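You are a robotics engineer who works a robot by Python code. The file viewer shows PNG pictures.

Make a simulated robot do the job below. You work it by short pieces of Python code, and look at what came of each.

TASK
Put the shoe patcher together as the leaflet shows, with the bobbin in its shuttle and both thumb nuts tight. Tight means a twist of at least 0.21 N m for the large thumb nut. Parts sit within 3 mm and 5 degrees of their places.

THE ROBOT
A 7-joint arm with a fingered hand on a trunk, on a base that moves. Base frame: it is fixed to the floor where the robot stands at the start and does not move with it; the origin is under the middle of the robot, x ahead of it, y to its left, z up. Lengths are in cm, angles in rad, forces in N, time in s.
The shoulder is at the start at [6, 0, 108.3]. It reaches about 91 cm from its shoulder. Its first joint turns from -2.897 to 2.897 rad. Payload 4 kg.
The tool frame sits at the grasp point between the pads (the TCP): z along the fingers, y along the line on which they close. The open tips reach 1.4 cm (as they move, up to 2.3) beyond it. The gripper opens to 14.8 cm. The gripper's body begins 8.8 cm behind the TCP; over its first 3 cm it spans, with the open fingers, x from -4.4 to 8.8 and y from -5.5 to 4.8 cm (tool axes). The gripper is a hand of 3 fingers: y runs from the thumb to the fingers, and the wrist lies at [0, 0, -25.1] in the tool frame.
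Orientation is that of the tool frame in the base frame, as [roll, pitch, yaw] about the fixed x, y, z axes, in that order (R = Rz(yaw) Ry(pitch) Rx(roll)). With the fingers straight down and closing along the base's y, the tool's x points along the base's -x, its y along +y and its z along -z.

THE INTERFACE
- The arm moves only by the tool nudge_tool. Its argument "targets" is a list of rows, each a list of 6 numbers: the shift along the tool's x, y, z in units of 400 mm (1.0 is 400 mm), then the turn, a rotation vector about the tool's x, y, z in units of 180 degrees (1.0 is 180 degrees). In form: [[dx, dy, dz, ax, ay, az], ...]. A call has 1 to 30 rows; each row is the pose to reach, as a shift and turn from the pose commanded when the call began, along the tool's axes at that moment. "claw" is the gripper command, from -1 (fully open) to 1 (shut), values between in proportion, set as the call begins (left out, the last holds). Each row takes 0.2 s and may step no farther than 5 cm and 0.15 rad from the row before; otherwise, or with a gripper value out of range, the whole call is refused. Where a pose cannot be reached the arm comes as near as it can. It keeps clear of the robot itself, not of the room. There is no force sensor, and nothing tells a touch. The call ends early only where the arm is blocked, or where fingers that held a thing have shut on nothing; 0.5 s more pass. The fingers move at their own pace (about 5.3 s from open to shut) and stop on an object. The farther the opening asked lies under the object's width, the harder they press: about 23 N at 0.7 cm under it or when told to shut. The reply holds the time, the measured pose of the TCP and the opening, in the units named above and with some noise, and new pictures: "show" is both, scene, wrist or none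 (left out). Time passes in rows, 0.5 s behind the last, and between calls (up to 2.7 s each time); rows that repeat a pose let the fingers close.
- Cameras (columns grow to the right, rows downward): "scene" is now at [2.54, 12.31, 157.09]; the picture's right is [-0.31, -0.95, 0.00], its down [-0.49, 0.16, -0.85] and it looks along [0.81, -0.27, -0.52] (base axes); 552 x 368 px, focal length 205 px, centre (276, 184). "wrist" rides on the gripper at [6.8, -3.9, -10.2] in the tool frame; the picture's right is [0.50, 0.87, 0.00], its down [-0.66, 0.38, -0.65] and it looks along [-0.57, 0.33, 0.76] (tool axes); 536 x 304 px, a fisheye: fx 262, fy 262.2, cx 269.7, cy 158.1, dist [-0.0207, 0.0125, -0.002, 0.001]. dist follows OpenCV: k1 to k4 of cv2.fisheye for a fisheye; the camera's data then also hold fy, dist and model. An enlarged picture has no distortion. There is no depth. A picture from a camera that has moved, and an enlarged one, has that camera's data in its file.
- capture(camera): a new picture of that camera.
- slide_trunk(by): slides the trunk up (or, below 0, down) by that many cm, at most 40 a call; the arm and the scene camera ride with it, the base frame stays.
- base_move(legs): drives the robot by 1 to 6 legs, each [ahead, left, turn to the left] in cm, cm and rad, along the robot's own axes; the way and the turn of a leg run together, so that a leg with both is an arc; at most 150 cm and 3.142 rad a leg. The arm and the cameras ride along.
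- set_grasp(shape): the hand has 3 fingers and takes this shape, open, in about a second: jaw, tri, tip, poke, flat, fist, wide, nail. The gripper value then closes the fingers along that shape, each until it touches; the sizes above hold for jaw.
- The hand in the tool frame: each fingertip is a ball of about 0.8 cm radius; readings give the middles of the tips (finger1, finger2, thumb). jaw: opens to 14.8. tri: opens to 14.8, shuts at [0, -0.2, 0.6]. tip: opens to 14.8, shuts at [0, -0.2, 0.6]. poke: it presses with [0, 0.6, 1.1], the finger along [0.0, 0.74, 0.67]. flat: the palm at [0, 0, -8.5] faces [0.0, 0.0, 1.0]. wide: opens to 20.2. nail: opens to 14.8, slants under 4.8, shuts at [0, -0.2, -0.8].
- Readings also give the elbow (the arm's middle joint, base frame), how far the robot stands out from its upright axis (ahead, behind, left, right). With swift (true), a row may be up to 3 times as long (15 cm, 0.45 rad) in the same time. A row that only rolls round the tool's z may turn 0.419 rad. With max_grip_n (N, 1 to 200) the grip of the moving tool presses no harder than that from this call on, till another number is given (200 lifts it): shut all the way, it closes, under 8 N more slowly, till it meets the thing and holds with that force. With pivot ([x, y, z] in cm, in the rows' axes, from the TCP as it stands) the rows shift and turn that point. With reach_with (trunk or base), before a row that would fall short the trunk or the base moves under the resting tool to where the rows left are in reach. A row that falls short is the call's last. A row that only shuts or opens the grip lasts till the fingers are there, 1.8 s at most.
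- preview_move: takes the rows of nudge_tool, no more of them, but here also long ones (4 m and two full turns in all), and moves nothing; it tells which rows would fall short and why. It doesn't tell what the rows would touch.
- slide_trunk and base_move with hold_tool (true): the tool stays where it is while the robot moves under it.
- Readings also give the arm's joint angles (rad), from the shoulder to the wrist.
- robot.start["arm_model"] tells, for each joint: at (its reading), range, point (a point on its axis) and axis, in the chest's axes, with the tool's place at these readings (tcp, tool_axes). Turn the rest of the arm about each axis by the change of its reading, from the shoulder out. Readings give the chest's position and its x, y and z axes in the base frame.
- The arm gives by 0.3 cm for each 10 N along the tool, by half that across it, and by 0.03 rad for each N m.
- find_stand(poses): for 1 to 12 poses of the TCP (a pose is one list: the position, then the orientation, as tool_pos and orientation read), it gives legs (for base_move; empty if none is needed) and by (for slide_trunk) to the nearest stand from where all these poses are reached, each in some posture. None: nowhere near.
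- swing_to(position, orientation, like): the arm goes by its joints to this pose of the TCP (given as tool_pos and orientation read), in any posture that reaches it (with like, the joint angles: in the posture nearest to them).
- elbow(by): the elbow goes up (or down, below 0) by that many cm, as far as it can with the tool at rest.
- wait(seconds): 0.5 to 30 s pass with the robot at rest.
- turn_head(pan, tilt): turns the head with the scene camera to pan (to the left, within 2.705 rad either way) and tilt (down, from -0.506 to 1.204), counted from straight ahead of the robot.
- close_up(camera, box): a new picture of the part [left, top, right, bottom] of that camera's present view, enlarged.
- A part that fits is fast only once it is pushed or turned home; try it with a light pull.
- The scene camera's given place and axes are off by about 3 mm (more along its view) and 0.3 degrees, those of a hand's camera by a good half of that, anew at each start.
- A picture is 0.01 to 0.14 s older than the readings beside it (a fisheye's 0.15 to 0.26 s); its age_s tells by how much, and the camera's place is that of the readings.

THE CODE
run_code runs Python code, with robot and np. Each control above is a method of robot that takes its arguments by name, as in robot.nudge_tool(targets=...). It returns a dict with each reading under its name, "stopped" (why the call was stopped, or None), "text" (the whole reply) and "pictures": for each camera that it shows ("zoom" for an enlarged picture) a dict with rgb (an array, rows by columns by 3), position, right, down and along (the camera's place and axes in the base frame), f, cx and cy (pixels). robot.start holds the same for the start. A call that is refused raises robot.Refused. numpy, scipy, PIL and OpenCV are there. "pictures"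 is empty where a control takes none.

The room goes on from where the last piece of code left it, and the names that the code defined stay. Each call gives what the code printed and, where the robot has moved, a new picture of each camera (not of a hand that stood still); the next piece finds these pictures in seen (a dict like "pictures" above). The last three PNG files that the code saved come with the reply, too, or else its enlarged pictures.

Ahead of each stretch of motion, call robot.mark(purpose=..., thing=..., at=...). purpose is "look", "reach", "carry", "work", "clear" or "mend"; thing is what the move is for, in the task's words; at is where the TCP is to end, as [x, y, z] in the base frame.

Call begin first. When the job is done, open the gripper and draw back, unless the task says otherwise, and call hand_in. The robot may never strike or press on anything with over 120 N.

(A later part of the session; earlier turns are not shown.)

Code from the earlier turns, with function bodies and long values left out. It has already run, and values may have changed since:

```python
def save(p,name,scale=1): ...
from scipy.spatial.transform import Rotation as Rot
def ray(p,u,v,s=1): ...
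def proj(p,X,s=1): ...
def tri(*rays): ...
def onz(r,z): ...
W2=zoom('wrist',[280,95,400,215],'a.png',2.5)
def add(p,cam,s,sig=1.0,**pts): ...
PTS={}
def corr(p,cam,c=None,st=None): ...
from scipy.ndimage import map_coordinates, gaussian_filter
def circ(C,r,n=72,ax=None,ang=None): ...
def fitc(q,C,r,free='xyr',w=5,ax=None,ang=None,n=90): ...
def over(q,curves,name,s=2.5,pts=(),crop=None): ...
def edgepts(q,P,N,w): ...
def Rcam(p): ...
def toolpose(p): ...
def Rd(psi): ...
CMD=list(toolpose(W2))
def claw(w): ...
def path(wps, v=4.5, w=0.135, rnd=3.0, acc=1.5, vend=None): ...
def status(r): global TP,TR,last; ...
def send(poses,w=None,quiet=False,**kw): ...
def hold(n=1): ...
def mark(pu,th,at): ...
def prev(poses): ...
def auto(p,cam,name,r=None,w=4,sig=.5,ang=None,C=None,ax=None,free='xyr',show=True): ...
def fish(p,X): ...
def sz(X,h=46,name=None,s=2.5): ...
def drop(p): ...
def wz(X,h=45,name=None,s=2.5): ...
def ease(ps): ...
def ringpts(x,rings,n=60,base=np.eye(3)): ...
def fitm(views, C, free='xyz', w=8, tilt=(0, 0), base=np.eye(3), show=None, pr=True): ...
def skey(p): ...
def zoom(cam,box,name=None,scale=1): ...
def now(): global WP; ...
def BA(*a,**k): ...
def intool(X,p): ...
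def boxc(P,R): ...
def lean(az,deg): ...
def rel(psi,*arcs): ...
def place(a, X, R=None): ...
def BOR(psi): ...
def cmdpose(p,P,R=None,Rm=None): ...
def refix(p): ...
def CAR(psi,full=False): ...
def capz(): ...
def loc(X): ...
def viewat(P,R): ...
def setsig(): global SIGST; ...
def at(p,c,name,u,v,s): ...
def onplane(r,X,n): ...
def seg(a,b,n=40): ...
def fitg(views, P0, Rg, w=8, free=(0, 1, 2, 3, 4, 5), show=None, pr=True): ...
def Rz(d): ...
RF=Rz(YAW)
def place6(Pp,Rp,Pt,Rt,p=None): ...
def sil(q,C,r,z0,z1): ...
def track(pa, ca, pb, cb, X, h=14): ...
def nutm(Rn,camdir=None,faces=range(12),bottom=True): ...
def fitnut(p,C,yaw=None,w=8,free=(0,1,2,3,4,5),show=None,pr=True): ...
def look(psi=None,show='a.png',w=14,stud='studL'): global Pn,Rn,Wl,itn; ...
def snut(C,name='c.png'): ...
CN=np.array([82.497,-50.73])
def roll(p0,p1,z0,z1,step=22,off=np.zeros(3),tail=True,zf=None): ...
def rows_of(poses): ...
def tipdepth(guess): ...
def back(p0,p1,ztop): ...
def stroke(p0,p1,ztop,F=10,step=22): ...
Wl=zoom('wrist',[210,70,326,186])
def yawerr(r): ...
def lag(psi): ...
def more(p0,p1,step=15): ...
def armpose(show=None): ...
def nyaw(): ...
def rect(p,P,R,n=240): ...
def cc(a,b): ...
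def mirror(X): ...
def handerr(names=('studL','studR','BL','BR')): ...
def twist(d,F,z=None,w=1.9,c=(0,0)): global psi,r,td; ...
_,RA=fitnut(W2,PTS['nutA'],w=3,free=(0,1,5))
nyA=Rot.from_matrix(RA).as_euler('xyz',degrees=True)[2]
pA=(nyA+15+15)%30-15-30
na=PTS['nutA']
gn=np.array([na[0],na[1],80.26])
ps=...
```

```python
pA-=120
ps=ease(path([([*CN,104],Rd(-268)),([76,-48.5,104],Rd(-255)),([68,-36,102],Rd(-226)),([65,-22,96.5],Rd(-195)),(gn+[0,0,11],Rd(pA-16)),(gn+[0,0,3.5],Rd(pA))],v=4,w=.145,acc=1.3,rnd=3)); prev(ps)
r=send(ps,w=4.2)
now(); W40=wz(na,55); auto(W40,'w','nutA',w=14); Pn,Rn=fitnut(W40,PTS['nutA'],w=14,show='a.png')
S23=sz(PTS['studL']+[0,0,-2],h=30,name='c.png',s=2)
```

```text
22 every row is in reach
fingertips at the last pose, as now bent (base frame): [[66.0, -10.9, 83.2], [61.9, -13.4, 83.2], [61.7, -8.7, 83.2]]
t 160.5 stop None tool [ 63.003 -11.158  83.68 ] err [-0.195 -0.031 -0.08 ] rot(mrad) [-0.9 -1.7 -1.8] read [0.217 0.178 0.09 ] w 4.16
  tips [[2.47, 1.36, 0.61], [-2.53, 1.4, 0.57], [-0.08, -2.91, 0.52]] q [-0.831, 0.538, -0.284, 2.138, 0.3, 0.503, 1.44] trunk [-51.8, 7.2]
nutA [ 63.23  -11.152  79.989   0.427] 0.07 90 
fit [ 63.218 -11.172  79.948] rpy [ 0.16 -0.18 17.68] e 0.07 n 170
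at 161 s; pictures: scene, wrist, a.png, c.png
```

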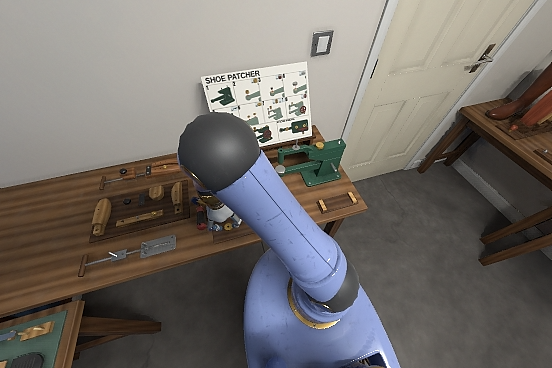

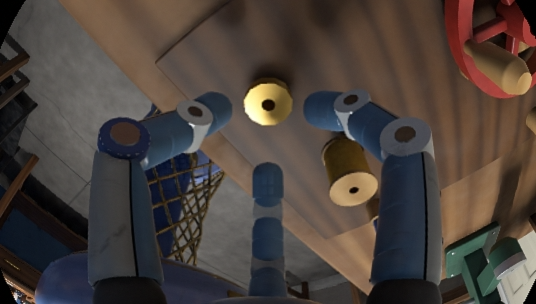

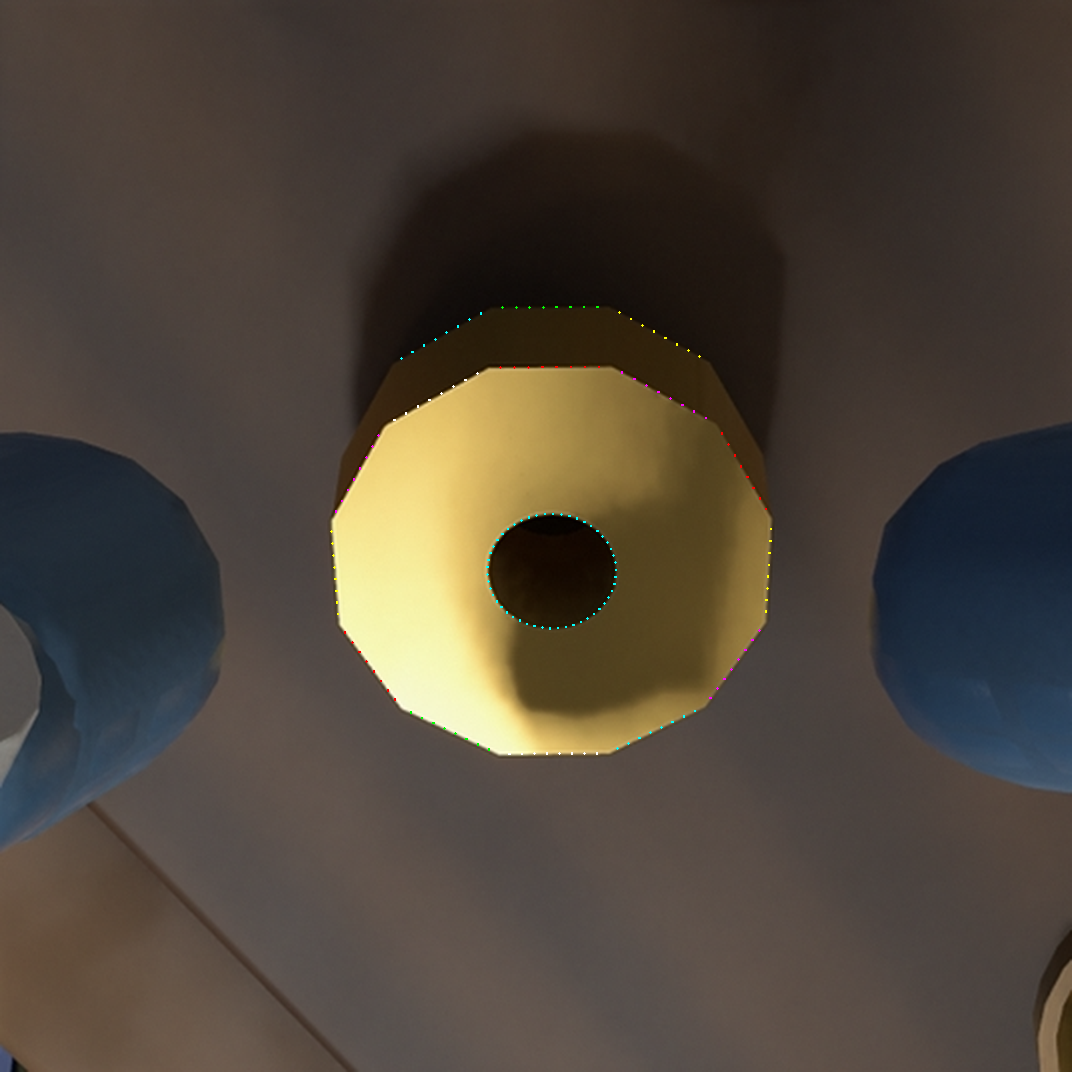

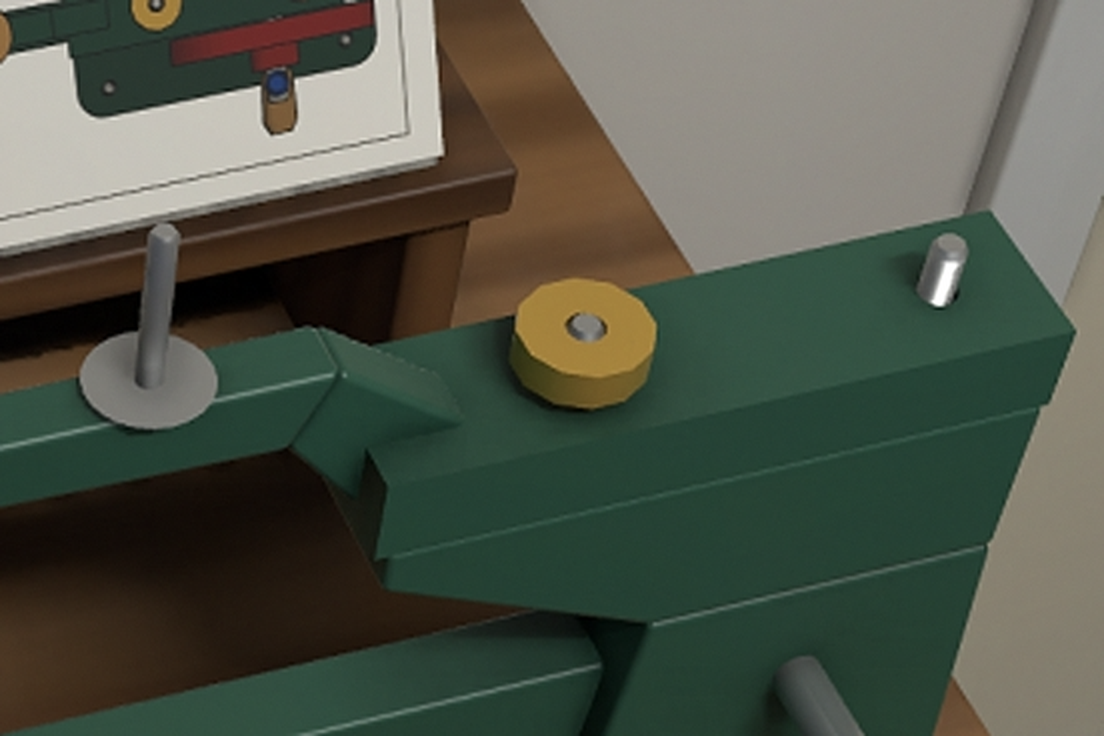

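```python
r=send(path([(gn+[.02,-.03,-.03],None)],v=1.5,acc=.8))
r=send(hold(3),w=2.0,max_grip_n=10)
itn=np.array([0,0,.18]); look(w=18)
sR=PTS['studR']; mark('carry','thumb nut',sR+[0,0,.6])
if 2.4<r['width']<3.0 and abs(itn[2]-.18)<.12:
    ps=ease(path([(CMD[0]+[0,0,9],Rd(-130)),([67,-38,100],Rd(-45)),([77.5,-56,104],Rd(25)),(sR+[0,0,5.6],Rd(53)),(sR+[0,0,4.7],Rd(55))],v=4,w=.147,acc=1.6,rnd=4)); prev(ps)
    r=send(ps)
    now(); W41=zoom('wrist',[210,60,326,176]); Pn,Rn=fitnut(W41,CMD[0]+CMD[1]@itn,w=14,show='a.png'); itn=intool(Pn,W41); print(itn)
    st=fitc(corr(W41,'w'),sR,.3,'xy',w=8); print(st,sR)
    over(corr(W41,'w'),[circ(st[0][:3],.3,30)],'b.png',2)
```

```text
t 162.7 stop None tool [ 63.114 -11.139  80.317] err [-0.104  0.019  0.087] rot(mrad) [ 2.2 -2.1 -3.8] read [0.076 0.279 0.003] w 4.22
  tips [[2.47, 1.36, 0.61], [-2.53, 1.4, 0.57], [-0.08, -2.91, 0.52]] q [-0.787, 0.627, -0.234, 2.135, 0.344, 0.414, 1.401] trunk [-51.8, 7.2]
t 163.9 stop None tool [ 63.093 -11.101  80.216] err [-0.125  0.056 -0.014] rot(mrad) [ 1.  -1.9 -3.6] read [0.287 0.201 0.004] w 2.95
  tips [[1.68, 0.89, 0.49], [-1.7, 1.08, 0.43], [-0.02, -1.99, 0.51]] q [-0.787, 0.628, -0.232, 2.133, 0.344, 0.412, 1.401] trunk [-51.8, 7.2]
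fit [ 63.247 -11.07   80.115] rpy [-0.    0.09 17.66] e 0.09 n 152
  in tool [ 0.07  -0.058  0.115]
29 every row is in reach
fingertips at the last pose, as now bent (base frame): [[81.7, -60.0, 102.2], [83.6, -57.2, 102.2], [85.1, -60.3, 102.2]]
t 169.9 stop None tool [ 83.411 -59.268 102.71 ] err [-0.047 -0.049 -0.02 ] rot(mrad) [-0.  -0.5 -0. ] read [0.119 0.048 0.04 ] w 2.94
  tips [[1.68, 0.89, 0.49], [-1.7, 1.08, 0.43], [-0.02, -1.99, 0.51]] q [0.503, 0.632, -0.094, 1.225, 0.059, 1.29, -3.011] trunk [-51.8, 7.2]
fit [ 83.47  -59.306 102.623] rpy [ 0.38 -0.28  9.75] e 0.1 n 151
[ 0.065 -0.059  0.107]
(array([ 83.477, -59.282,  98.03 ,   0.3  ]), 0.62, 39) [ 83.459 -59.219  98.03 ]
at 170 s; pictures: scene, wrist, a.png, b.png
```

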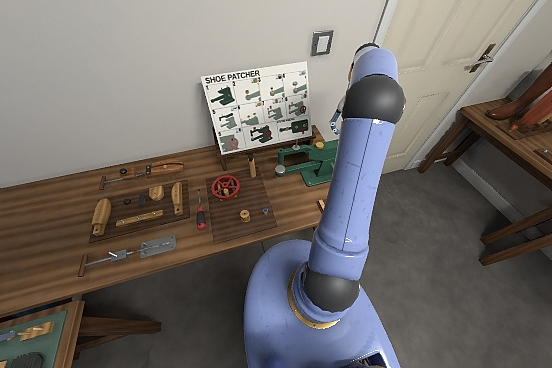

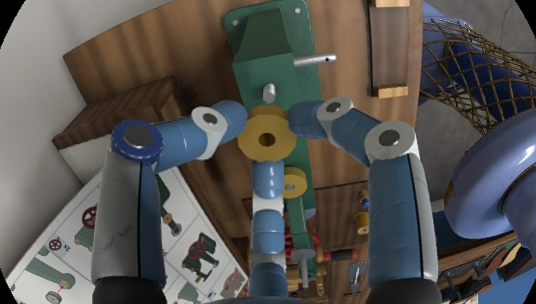

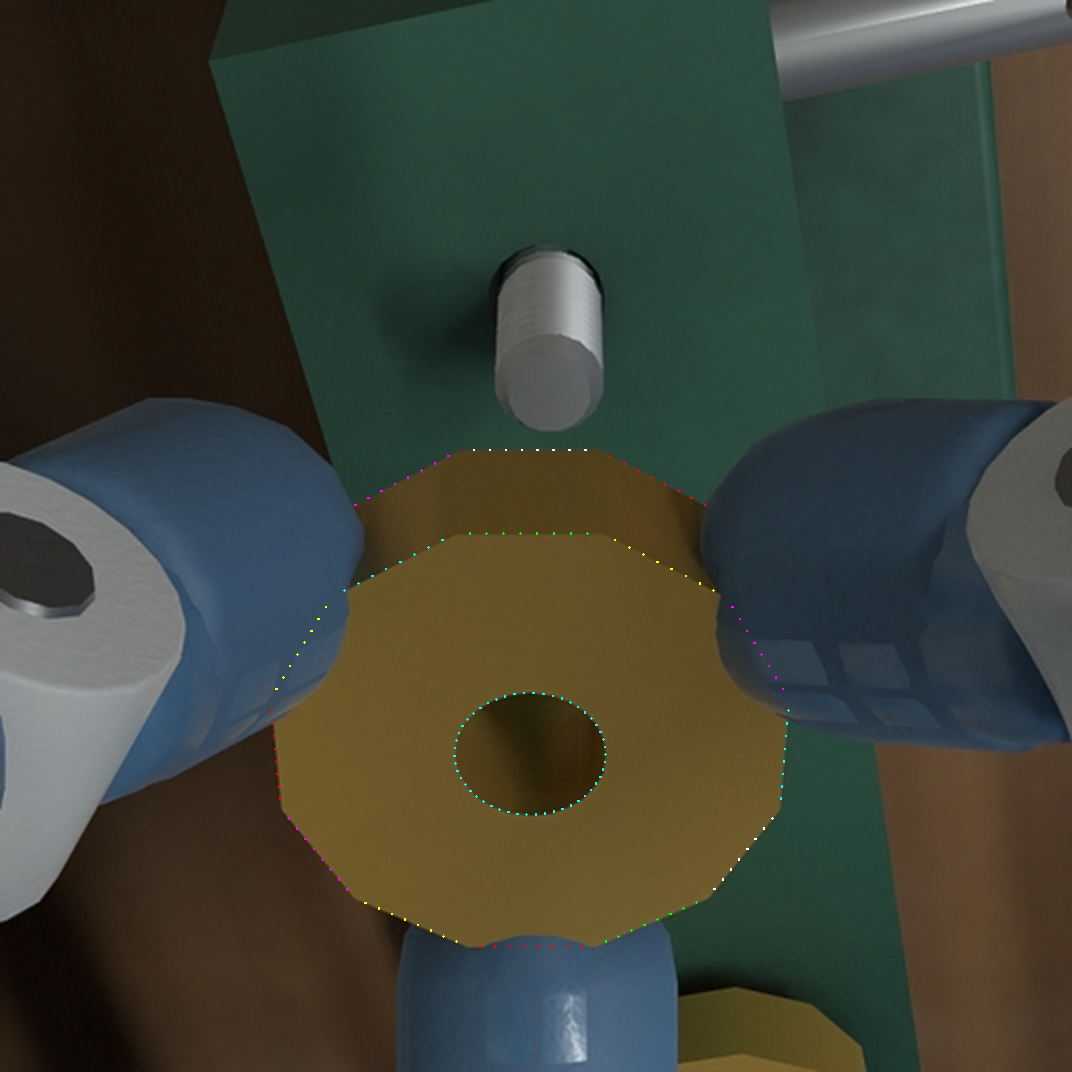

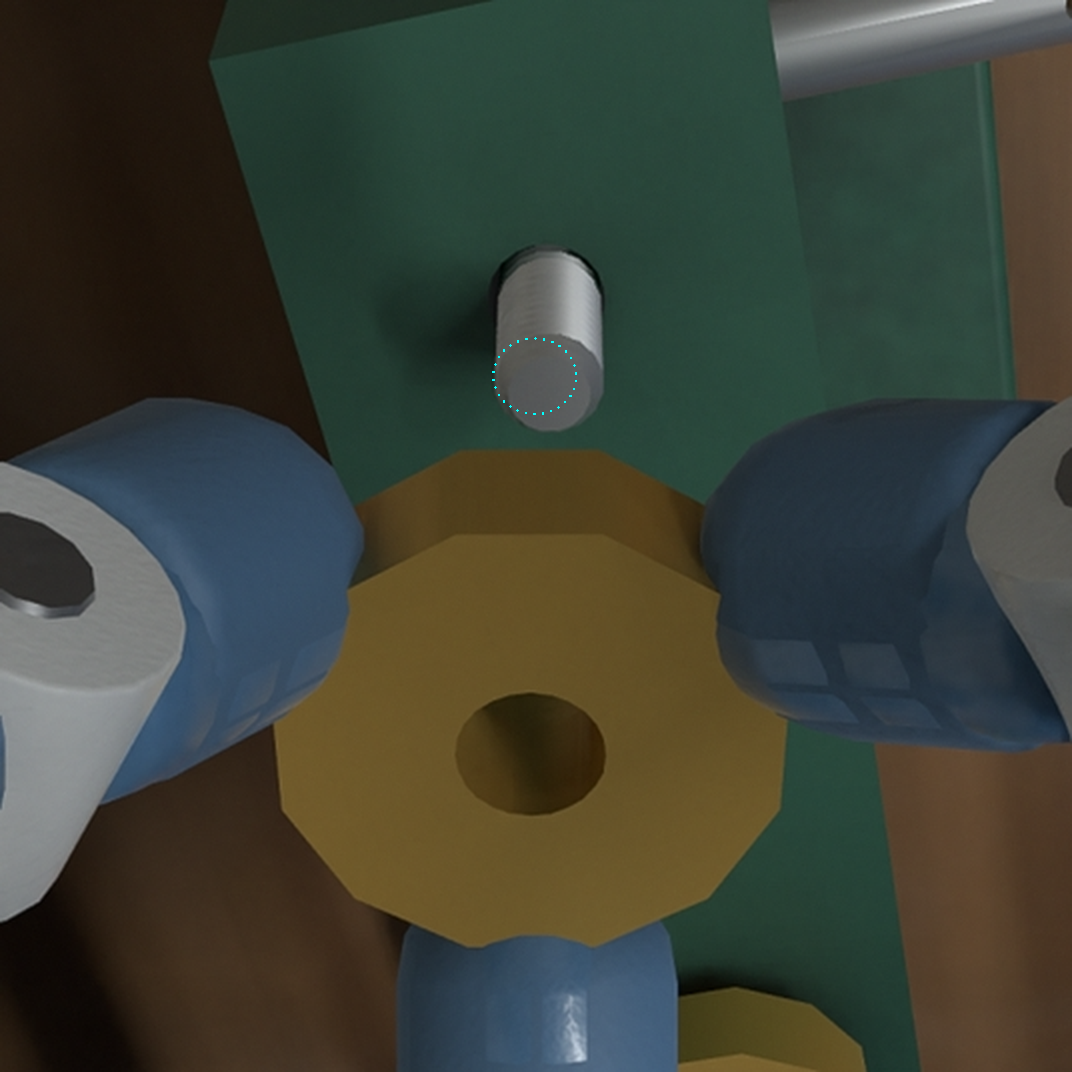

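```python
q=corr(W41,'w'); st=auto(W41,'w','studR',w=2,C=onz(ray(q,550,394,2),sR[2]))
p=wz(PTS['xhole'],28,'b.png',1.5); auto(p,'w','xhole',w=6,sig=1); W41x=p
auto(wz(PTS['scrFR'],28),'w','scrFR',w=4)
BA(['studR','studL','xhole','shaftend'],states=2); q=corr(W41,'w'); sR=PTS['studR']
st=fitc(q,onz(ray(q,550,394,2),sR[2]),.3,'xy',w=2)[0]; Pn,Rn=fitnut(W41,Pn,w=8); print(st)
AX=CMD[0][:2]+st[:2]-(Pn+Rn@[0,0,-1])[:2]; print(AX)
r=send(ease(path([([*AX,99.6],None)],v=1.2,acc=.7)+[(np.array([*AX,z]),CMD[1]) for z in (99.42,99.22,99.0,98.78,98.58,98.4)]))
look(w=16); td=tipdepth(-.4)
```

```text
studR [ 83.388 -59.135  98.03    0.3  ] 0.11 69 
xhole [ 77.598 -57.815  87.512   0.212] 0.17 90 
scrFR [ 79.673 -61.823  79.39    0.295] 0.15 90 
st [66.61 -4.15 94.01] [-0.006  0.004  0.015] [-0.1  0.3 -0.1] [0.03 0.03 0.04]
st [ 82.73 -67.12 113.04] [ 0.015 -0.01  -0.01 ] [-1.   1.5 -1.8] [0.03 0.04 0.04]
cost 72.1 calw [0.1383, -0.0167, 0.0966, 0.0009, -0.0033, 0.0026] sd [0.0203, 0.1085, 0.1328, 0.0009, 0.0009, 0.0008]
cals [-0.0118, -0.1737, 0.0503, 0.0011, -0.002, -0.0019]
xhole [ 77.612 -57.851  87.562] [0.03 0.03 0.17] 0.212 [0.3 0.3 0.5 0.6 0.3 1.3 0.5]
studL [ 82.475 -50.758  98.078] [0.03 0.03 0.17] 0.299 [1.5 0.3 0.6 0.7 1.  0.2 0.5]
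studR [ 83.408 -59.192  98.093] [0.03 0.03 0.17] 0.299 [1.5 0.4 0.3 0.7 0.1]
shaftend [ 76.623 -57.977  86.983] [0.03 0.03 0.17] 0.475 [1.9 0.4 0.8 0.7]
fit [ 83.499 -59.335 102.641] rpy [ 0.35 -0.17  9.63] e 0.1 n 151
[ 83.408 -59.193  98.093   0.3  ]
[ 83.365 -59.083]
t 172.6 stop None tool [ 83.277 -59.033  98.527] err [-0.088  0.049  0.127] rot(mrad) [-0.5 -0.4 -0.8] read [ 0.263 -0.077 -0.067] w 2.95
  tips [[1.68, 0.89, 0.49], [-1.7, 1.08, 0.43], [-0.02, -1.99, 0.51]] q [0.546, 0.656, -0.019, 1.311, 0.014, 1.175, -2.981] trunk [-51.8, 7.2]
fit [ 83.412 -59.167  98.366] rpy [-0.32  0.01  9.49] e 0.12 n 154
  in tool [ 0.043 -0.087  0.034]
  stud tip over nut top -0.4 0.11 90
at 173 s; pictures: scene, wrist, b.png, a.png
```

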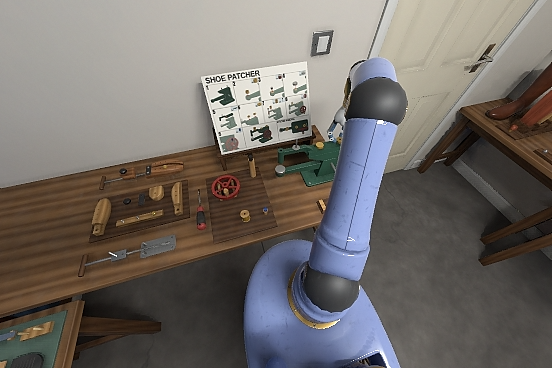

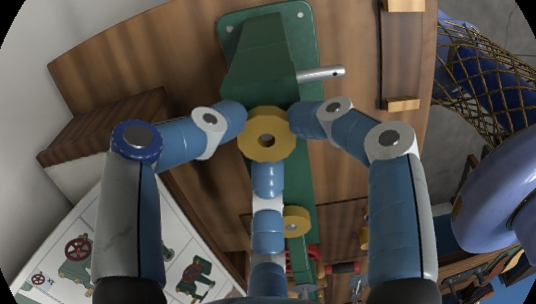

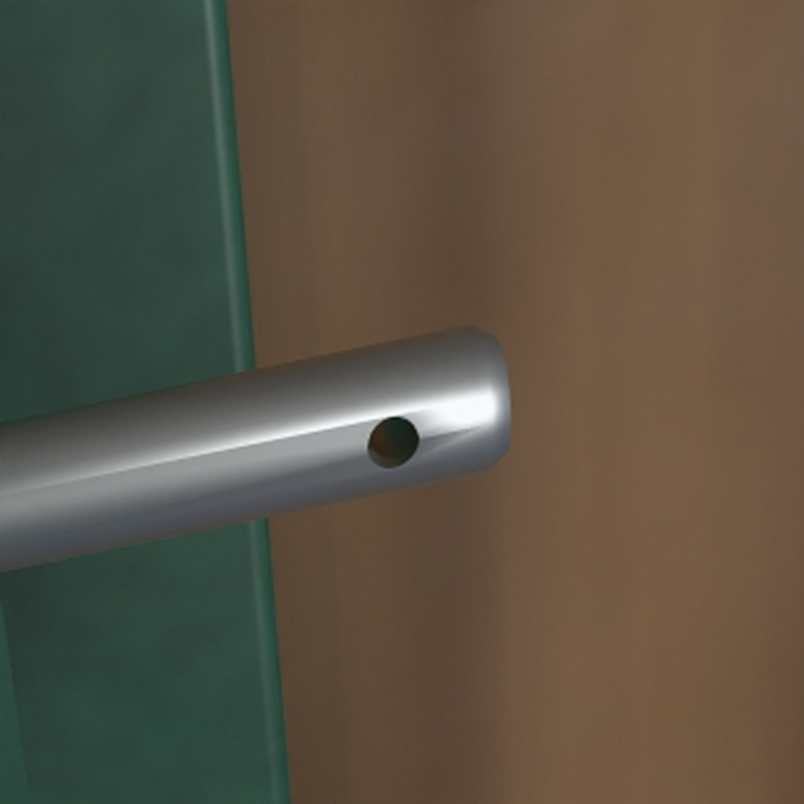

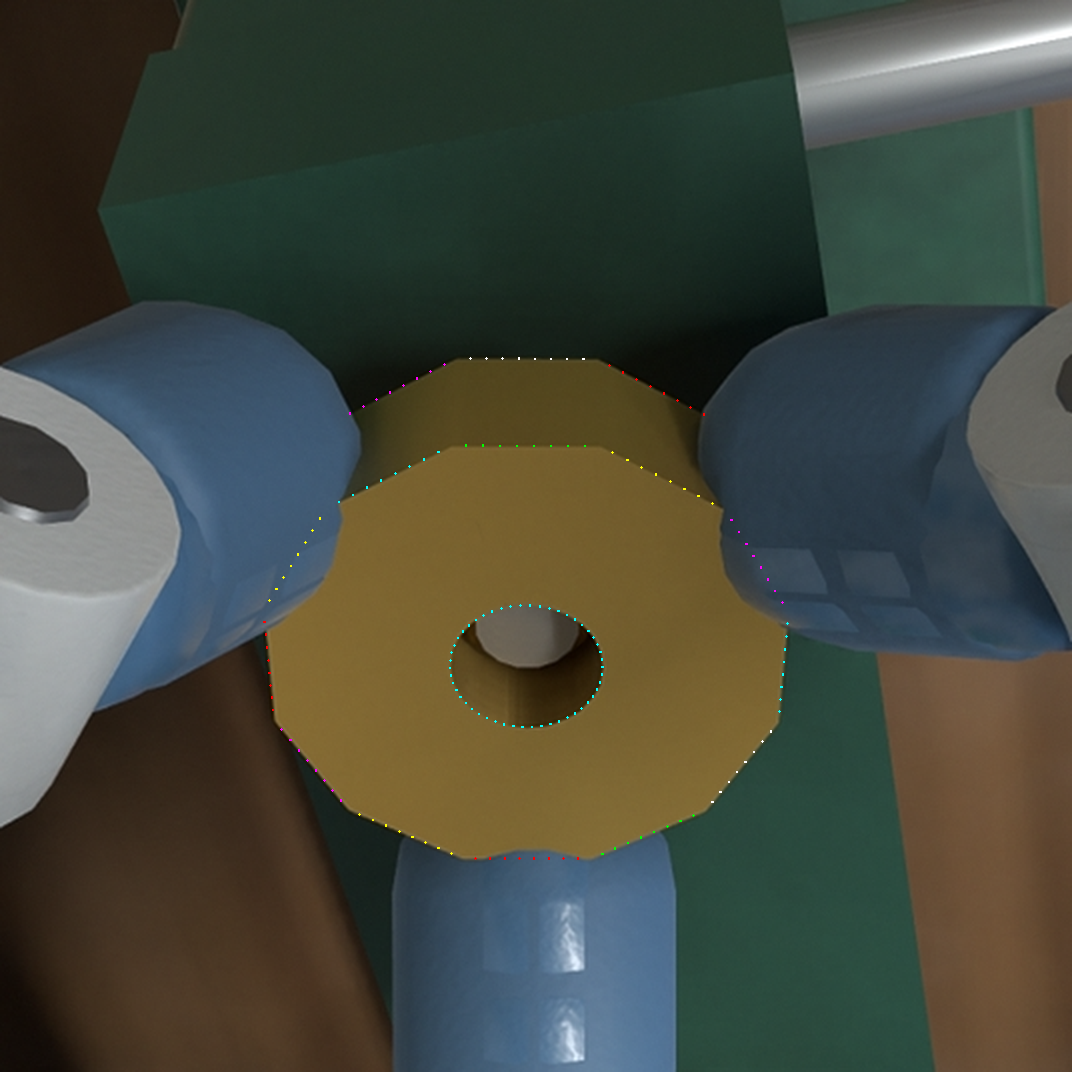

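```python
CN=np.array([83.415,-59.18]); mark('work','thumb nut',[*CN,98.1])
r=send(roll(55,-275,98.40,98.30,off=np.array([itn[0],itn[1],0]))); psi=-275
look(w=18); t0=td; td=tipdepth(td+.115); print('lag',lag(psi))
ok=not r['stopped'] and abs(td-t0-.115)<.025
for i in range(3):
    if not ok: break
    zt=98.06-td+.06; p0=round(psi+300+lag(psi)+1)
    r=back(psi,p0,zt)
    if r['stopped']: break
    psi=p0-302; r=stroke(p0,psi,zt); itn=np.array([0,.02,.2]); look(w=18); t0=td; td=tipdepth(td+.104); print('psi',psi,'lag',lag(psi))
    ok=not r['stopped'] and abs(td-t0-.104)<.025 and abs(lag(psi))<5
```

```text
t 176.7 stop None tool [ 83.172 -58.93   98.431] err [-0.16   0.2    0.131] rot(mrad) [ 2.4 -4.8  1. ] read [ 0.108 -0.17  -0.001] w 2.92
  tips [[1.64, 0.88, 0.47], [-1.7, 1.08, 0.43], [-0.02, -1.99, 0.51]] q [-0.051, 0.951, -1.161, 1.319, 0.866, 1.4, 2.271] trunk [-51.8, 7.2]
fit [ 83.432 -59.225  98.27 ] rpy [-0.21 -0.2  11.87] e 0.13 n 153
  in tool [ 0.087 -0.107  0.03 ]
  stud tip over nut top -0.286 0.11 90
lag 1.8716183865309404
t 181.0 stop None tool [ 83.295 -59.169  98.525] err [-0.12   0.011 -0.081] rot(mrad) [-1.3  3.9 -1.2] read [0.185 0.109 0.015] w 3.69
t 182.2 stop None tool [ 83.277 -59.059  98.457] err [-0.138  0.121 -0.15 ] rot(mrad) [-0.2  2.9 -1.6] read [ 0.253 -0.051  0.163] w 2.61
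t 186.0 stop None tool [ 83.377 -59.186  98.357] err [-0.038 -0.006 -0.084] rot(mrad) [ 0.1 -4.  -7. ] read [ 0.093 -0.154  0.053] w 2.65
  tips [[1.62, 1.01, 0.57], [-1.82, 1.0, 0.47], [-0.02, -2.0, 0.58]] q [-0.049, 0.956, -1.162, 1.314, 0.866, 1.4, 2.26] trunk [-51.8, 7.2]
fit [ 83.508 -59.306  98.298] rpy [ 0.17 -3.36 13.1 ] e 0.33 n 36
  in tool [ 0.118 -0.102  0.144]
  stud tip over nut top -0.042 0.73 7
psi -274 lag 2.0953687989132277
at 186 s; pictures: scene, wrist, a.png
```

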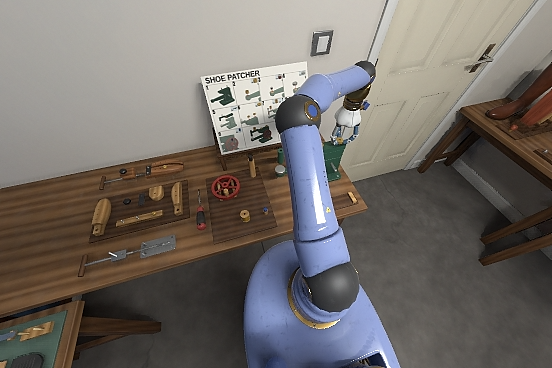

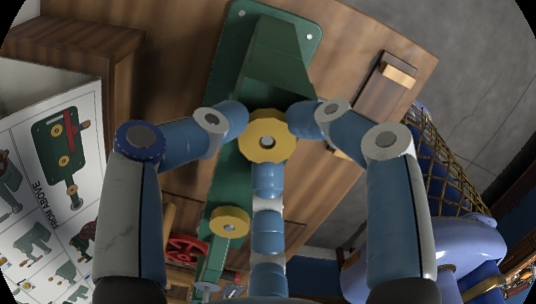

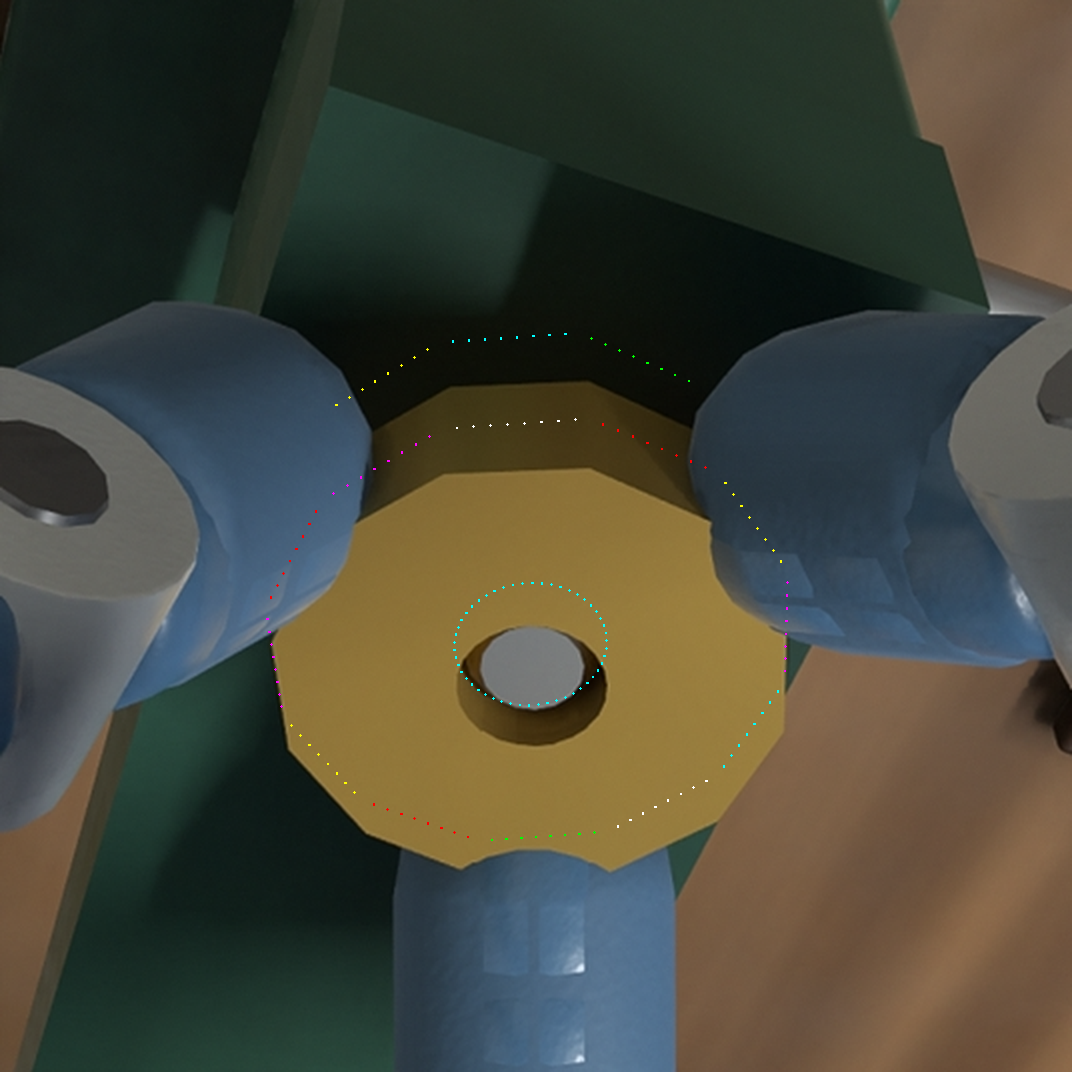

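```python
def look(show='a.png',w=None):
    global itn,Pn,Rn,Wl
    now(); Wl=zoom('wrist',[210,70,326,186]); q=corr(Wl,'w'); C=CMD[0]+CMD[1]@[0,0,np.clip(itn[2],.05,.3)]
    img=gaussian_filter(q['rgb'].astype(float),(2,2,0)); G=np.minimum(np.sqrt(sum((np.gradient(img,axis=a)**2).sum(2) for a in (0,1))),8)
    M=np.concatenate(nutm(None)[1:]); g=np.arange(-.45,.46,.03); D=np.array([[x,y,0] for x in g for y in g]); best=(0,)
    for y in np.arange(0,30,2.):
        P=proj(q,C+D[:,None,:]+(M@Rz(y).T)[None]); sc=map_coordinates(G,[P[...,1]-.5,P[...,0]-.5],order=1).mean(1); i=sc.argmax()
        if sc[i]>best[0]: best=(sc[i],y,D[i])
    cd=q['position']-C; cd[2]=0; cd/=np.linalg.norm(cd)
    Pn,Rn=fitg([(q,nutm(Rz(best[1]),cd))],C+best[2],Rz(best[1]),w=5,show=show); itn=intool(Pn,Wl); print('  in tool',itn)
look(); td=tipdepth(-.18); print(lag(psi))
ok=abs(td+.18)<.025
for i in range(2):
    if not ok: break
    zt=98.06-td+.06; p0=round(psi+300+lag(psi)+1)
    r=back(psi,p0,zt)
    if r['stopped']: break
    psi=p0-302; r=stroke(p0,psi,zt); itn=np.array([0,.02,.2]); look(); t0=td; td=tipdepth(td+.104); print('psi',psi,'lag',lag(psi))
    ok=not r['stopped'] and abs(td-t0-.104)<.025 and abs(lag(psi))<5
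```

```text
fit [ 83.388 -59.056  98.323] rpy [-0.21 -0.02 13.23] e 0.13 n 151
  in tool [-0.122  0.037  0.118]
  stud tip over nut top -0.184 0.08 90
2.2338031241763474
t 191.0 stop None tool [ 83.425 -59.108  98.4  ] err [ 0.01   0.072 -0.104] rot(mrad) [0.2 2.8 2.3] read [ 0.055 -0.012  0.31 ] w 3.76
t 192.2 stop None tool [ 83.379 -59.128  98.411] err [-0.036  0.052 -0.093] rot(mrad) [0.9 3.7 0.3] read [-0.059 -0.022  0.079] w 2.71
t 196.0 stop None tool [ 83.337 -59.21   98.407] err [-0.078 -0.03   0.067] rot(mrad) [ 1.  -5.7 -0.7] read [ 0.083  0.04  -0.037] w 2.67
  tips [[1.66, 1.03, 0.52], [-1.85, 0.96, 0.46], [-0.02, -1.98, 0.48]] q [-0.047, 0.955, -1.159, 1.316, 0.866, 1.398, 2.236] trunk [-51.8, 7.2]
fit [ 83.454 -59.148  98.204] rpy [-0.18 -0.11 12.37] e 0.09 n 154
  in tool [-0.034 -0.036  0.135]
  stud tip over nut top -0.079 0.11 90
psi -273 lag 0.3657372292155401
t 200.8 stop None tool [ 83.343 -59.156  98.256] err [-0.072  0.024 -0.143] rot(mrad) [ 0.5 -0.7  4.6] read [0.097 0.056 0.124] w 3.76
t 202.2 stop None tool [ 83.426 -58.913  98.307] err [ 0.011  0.267 -0.092] rot(mrad) [ 1.7  1.2 -0.1] read [ 0.164 -0.177  0.023] w 2.74
t 206.0 stop None tool [ 83.418 -58.962  98.143] err [ 0.003  0.218 -0.092] rot(mrad) [ 1.9 -0.3  0.1] read [ 0.082 -0.098  0.227] w 2.74
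  tips [[1.68, 1.05, 0.5], [-1.75, 1.01, 0.55], [0.03, -2.02, 0.48]] q [-0.051, 0.963, -1.169, 1.312, 0.874, 1.408, 2.251] trunk [-51.8, 7.2]
fit [ 83.425 -59.248  98.098] rpy [-0.21 -0.04 12.71] e 0.1 n 155
  in tool [ 0.067 -0.014  0.136]
  stud tip over nut top 0.025 0.11 85
psi -274 lag 1.7059171716348942
at 206 s; pictures: scene, wrist, a.png
```

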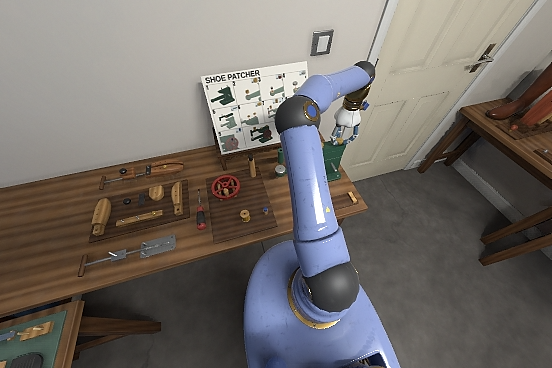

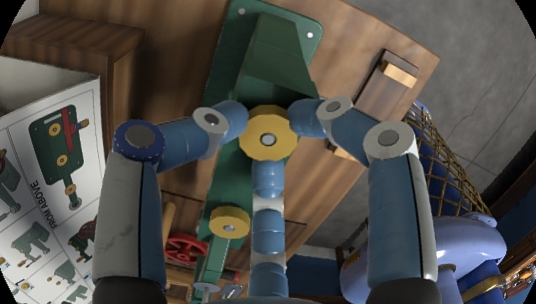

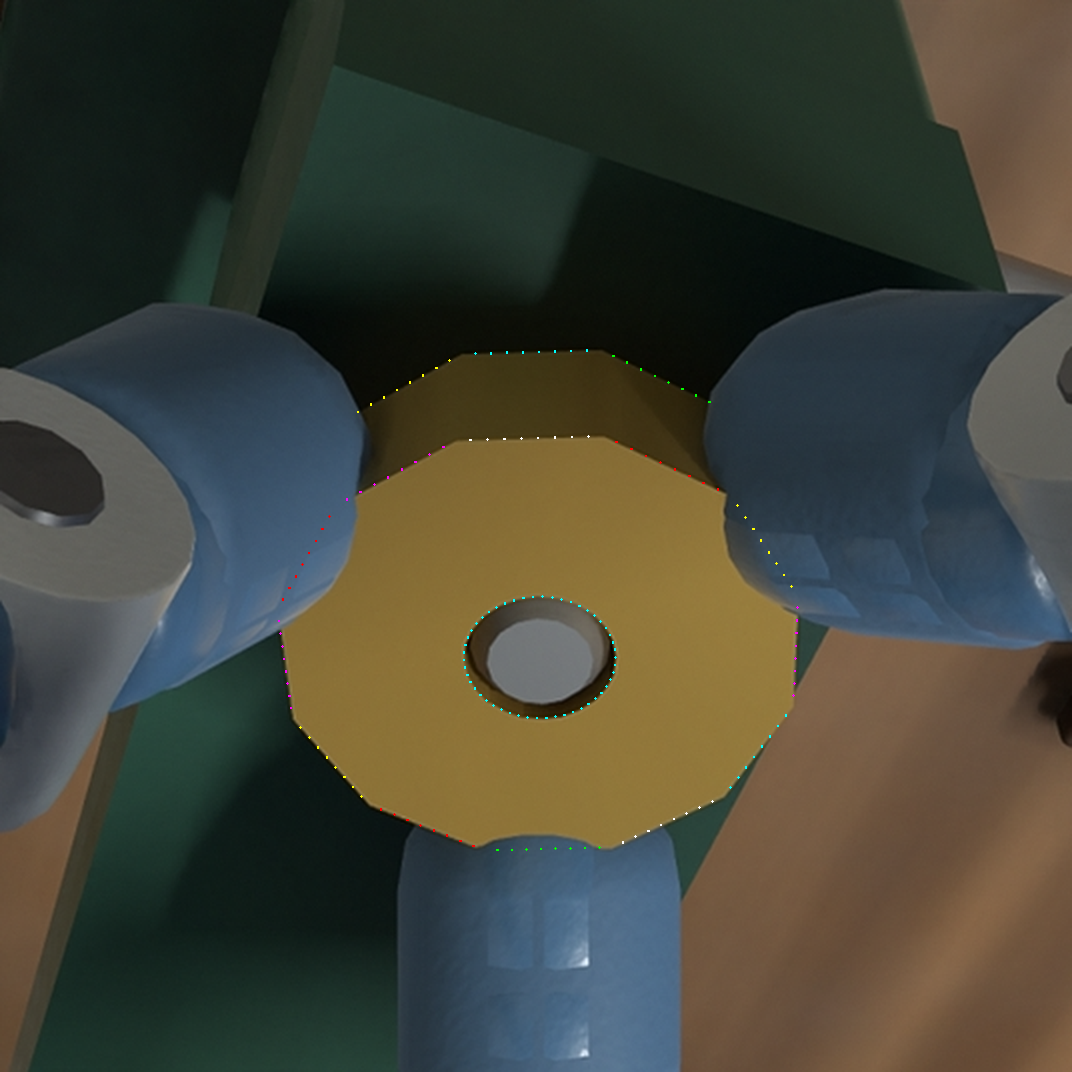

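```python
LM={'studL':PTS['studL'].copy(),'studR':PTS['studL']+RF@[0,-8.5,0],'BL':mirror(PTS['scrFL']),'BR':mirror(PTS['scrFR']),'FL':PTS['scrFL'].copy(),'FR':PTS['scrFR'].copy()}
NAMES=('studR','studL','BR','FR'); handerr(NAMES)
zt=98.06-td+.02; p0=round(psi+300+lag(psi)+1)
r=back(psi,p0,zt)
psi=p0-250; r=stroke(p0,psi,zt); look(); td=tipdepth(td+.085); print('psi',psi,'lag',lag(psi),yawerr(r)); handerr(NAMES)
if abs(lag(psi))<6:
    for i in range(3):
        if twist(20,16)<12: break
```

```text
hand by picture: shift [-0.    0.04 -0.04] rot mrad [ 2.  -0.1  6.9] ['studR', 'studL', 'FR'] cost 7.2
t 211.1 stop None tool [ 83.285 -59.056  98.235] err [-0.13   0.124 -0.02 ] rot(mrad) [1.1 0.6 2.8] read [ 0.125 -0.034  0.005] w 3.69
t 212.4 stop None tool [ 83.307 -59.024  98.099] err [-0.108  0.156 -0.156] rot(mrad) [-0.7  1.4 -1.7] read [ 0.093 -0.126  0.121] w 2.73
t 215.8 stop None tool [ 83.395 -59.215  98.108] err [-0.02  -0.035 -0.001] rot(mrad) [ 4.4 -5.  -0.8] read [0.085 0.055 0.062] w 2.65
  tips [[1.67, 0.87, 0.51], [-1.69, 1.06, 0.52], [-0.04, -1.86, 0.47]] q [0.002, 0.883, -1.016, 1.316, 0.749, 1.333, 1.389] trunk [-51.8, 7.2]
fit [ 83.334 -59.182  97.999] rpy [-0.05 -0.01 10.82] e 0.08 n 144
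  in tool [-0.06   0.055  0.109]
  stud tip over nut top 0.11 0.12 90
psi -221 lag 6.824726835919165 (np.float64(-0.8), np.float64(0.6))
  hand by picture: shift [ 0.09 -0.02 -0.03] rot mrad [ 3.8 -5.3  0.8] ['studR'] cost 0.0
at 216 s; pictures: scene, wrist, a.png
```

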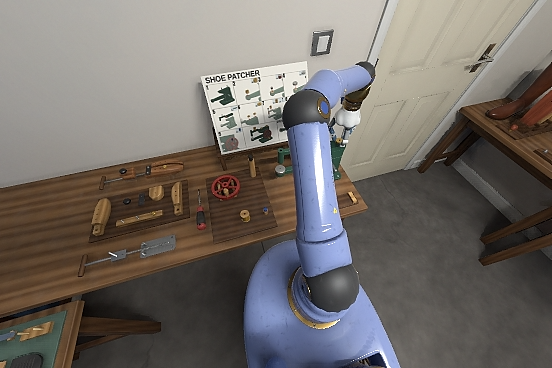

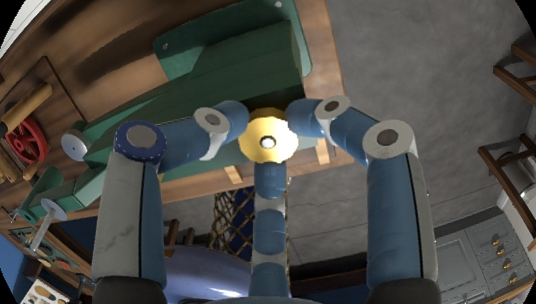

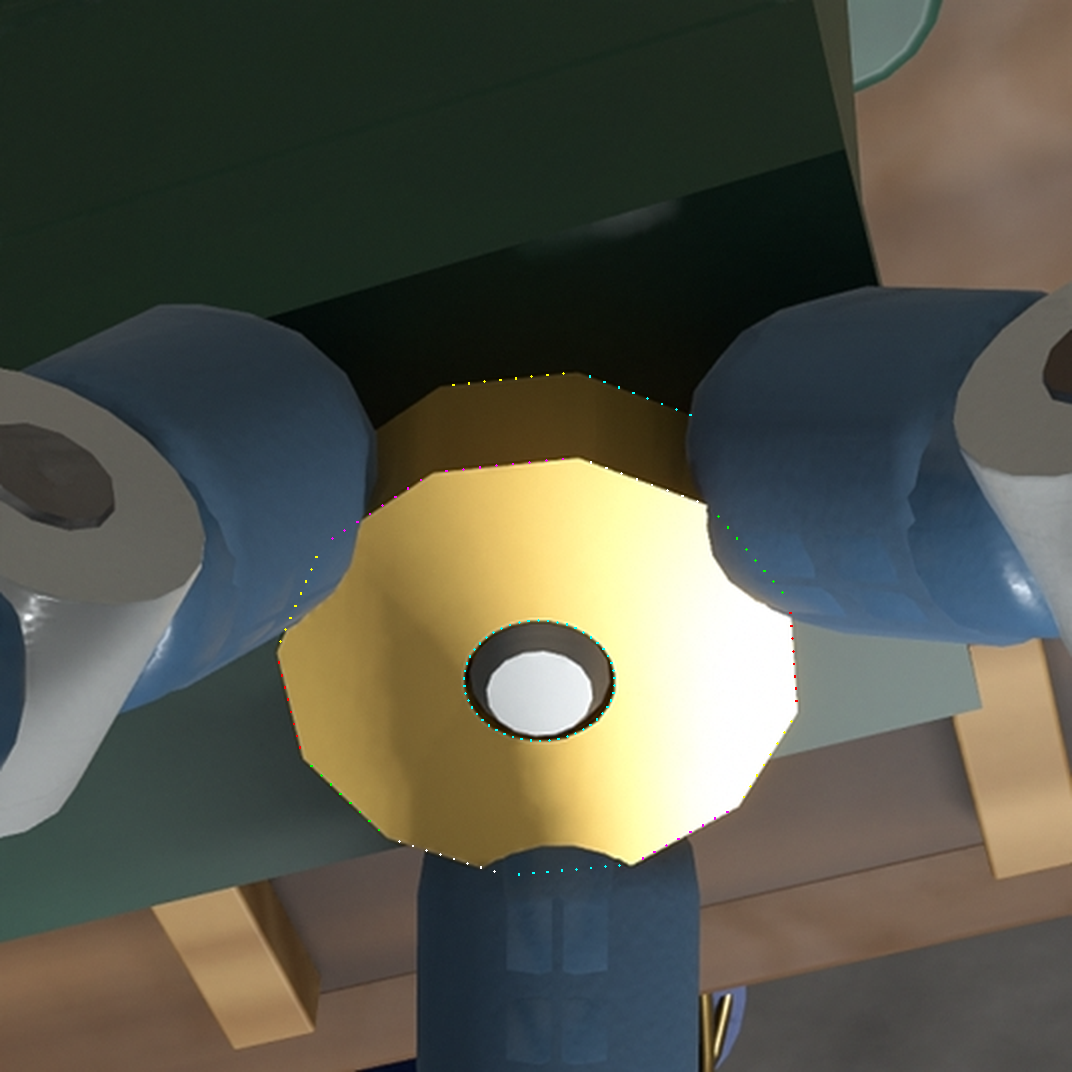

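```python
NAMES=('studR','studL','BR','FR','BL')
t=twist(22,17)
if t>10 and r['fingertips'][1][1]>.6: t=twist(18,19)
```

```text
t 217.4 stop None tool [ 83.455 -59.132  97.996] err [ 0.04   0.048 -0.113] rot(mrad) [-0.3 -0.5  3.3] read [ 0.245 -0.058 -0.006] w 2.64
  tips [[1.64, 0.73, 0.42], [-1.52, 1.13, 0.52], [0.05, -1.75, 0.54]] q [-0.028, 0.932, -1.101, 1.309, 0.819, 1.374, 1.737] trunk [-51.8, 7.2]
fit [ 83.285 -59.132  98.016] rpy [-0.09 -0.13 24.61] e 0.12 n 142
  in tool [-0.102  0.093  0.092]
  stud tip over nut top 0.113 0.1 88
psi -243 lag 12.6 (np.float64(3.3), np.float64(3.6)) nut turned 16.2
  hand by picture: shift [ 0.14 -0.07 -0.05] rot mrad [-1.1  0.2  4.6] ['studR', 'studL', 'FR', 'BL'] cost 26.0
t 218.7 stop None tool [ 83.373 -59.202  98.098] err [-0.042 -0.022 -0.011] rot(mrad) [-3.7 -6.1  8.4] read [ 0.257 -0.088  0.012] w 2.63
  tips [[1.68, 0.79, 0.51], [-1.55, 1.32, 0.46], [0.05, -1.75, 0.54]] q [-0.045, 0.953, -1.147, 1.318, 0.857, 1.386, 2.026] trunk [-51.8, 7.2]
fit [ 83.295 -59.059  98.004] rpy [-0.05 -0.25 13.25] e 0.11 n 143
  in tool [-0.14   0.099  0.104]
  stud tip over nut top 0.115 0.12 87
psi -261 lag -10.7 (np.float64(8.4), np.float64(7.7)) nut turned 11.4
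  hand by picture: shift [ 0.13 -0.15 -0.04] rot mrad [-4.3 -4.8  9.1] ['studR', 'studL', 'BR', 'FR', 'BL'] cost 49.4
at 219 s; pictures: scene, wrist, a.png
```

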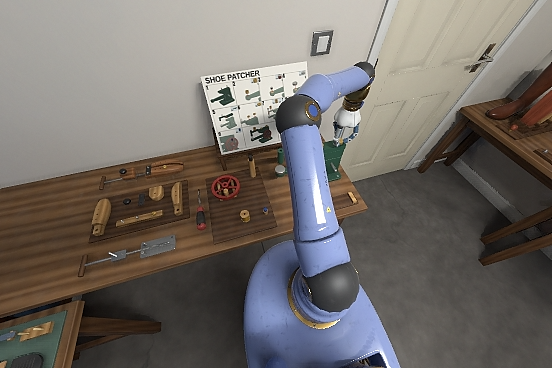

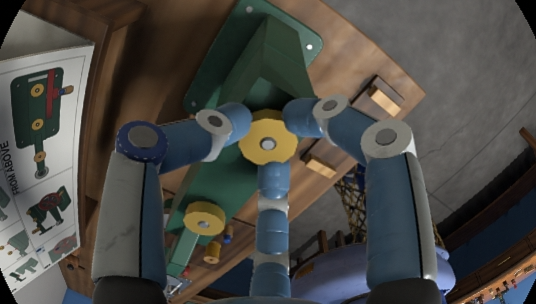

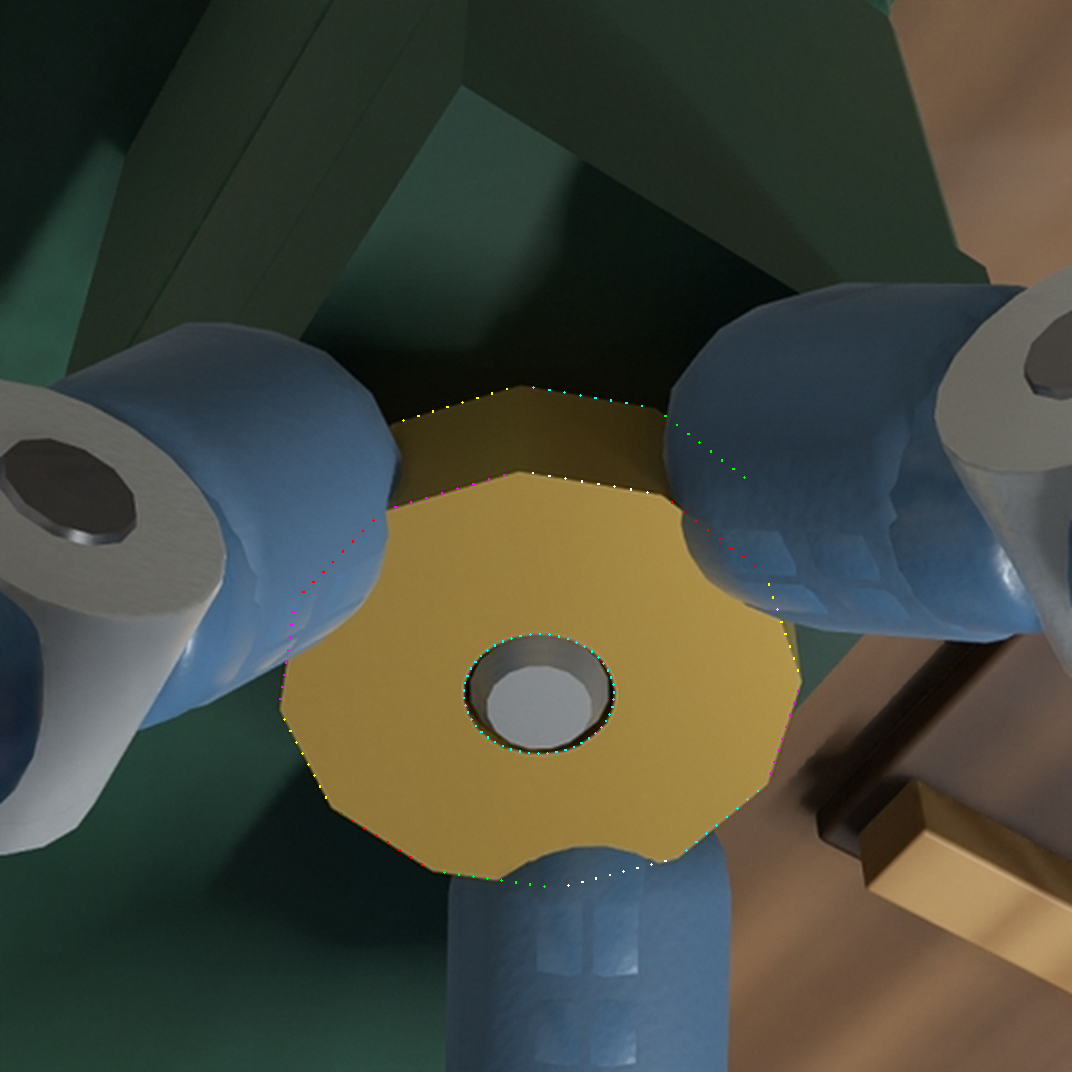

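```python
t=twist(12,19); save(Wl,'b.png',2)
mark('clear','thumb nut',[*CN,103])
twist(0,19,z=98.15,w=3.9)
```

```text
t 220.0 stop None tool [ 83.289 -58.85   98.089] err [-0.126  0.33  -0.019] rot(mrad) [ 0.5 -4.1  3.7] read [ 0.061 -0.01   0.181] w 2.39
  tips [[-0.44, 1.44, -0.25], [-1.57, 0.5, 0.39], [0.03, -1.96, 0.54]] q [-0.058, 0.963, -1.176, 1.323, 0.881, 1.403, 2.227] trunk [-51.8, 7.2]
fit [ 83.478 -59.296  97.946] rpy [-0.09 -0.3   7.73] e 0.11 n 136
  in tool [ 0.113 -0.068  0.162]
  stud tip over nut top 0.121 0.1 90
psi -273 lag -4.3 (np.float64(3.7), np.float64(1.2)) nut turned 5.5
  hand by picture: shift [-0.06  0.09  0.01] rot mrad [-0.4 -1.2 11.1] ['studR', 'studL', 'FR'] cost 11.2
t 222.1 stop None tool [ 83.152 -59.253  98.139] err [-0.263 -0.073 -0.011] rot(mrad) [-0.4 -2.2 -1. ] read [ 0.288  0.083 -0.019] w 4.06
  tips [[2.55, 1.49, 0.54], [-2.4, 1.41, 0.6], [-0.03, -2.64, 0.55]] q [-0.052, 0.965, -1.175, 1.318, 0.88, 1.403, 2.229] trunk [-51.8, 7.2]
fit [ 83.517 -59.119  97.95 ] rpy [-0.15 -0.04  8.93] e 0.1 n 169
  in tool [-0.066 -0.098  0.2  ]
  stud tip over nut top 0.115 0.09 84
psi -273 lag -3.1 (np.float64(-1.0), np.float64(0.2)) nut turned -1.2
  hand by picture: shift [-0.09 -0.09  0.01] rot mrad [-0.1 -0.2  2.2] ['studR', 'studL', 'FR'] cost 3.7
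at 222 s; pictures: scene, wrist, b.png, a.png
```

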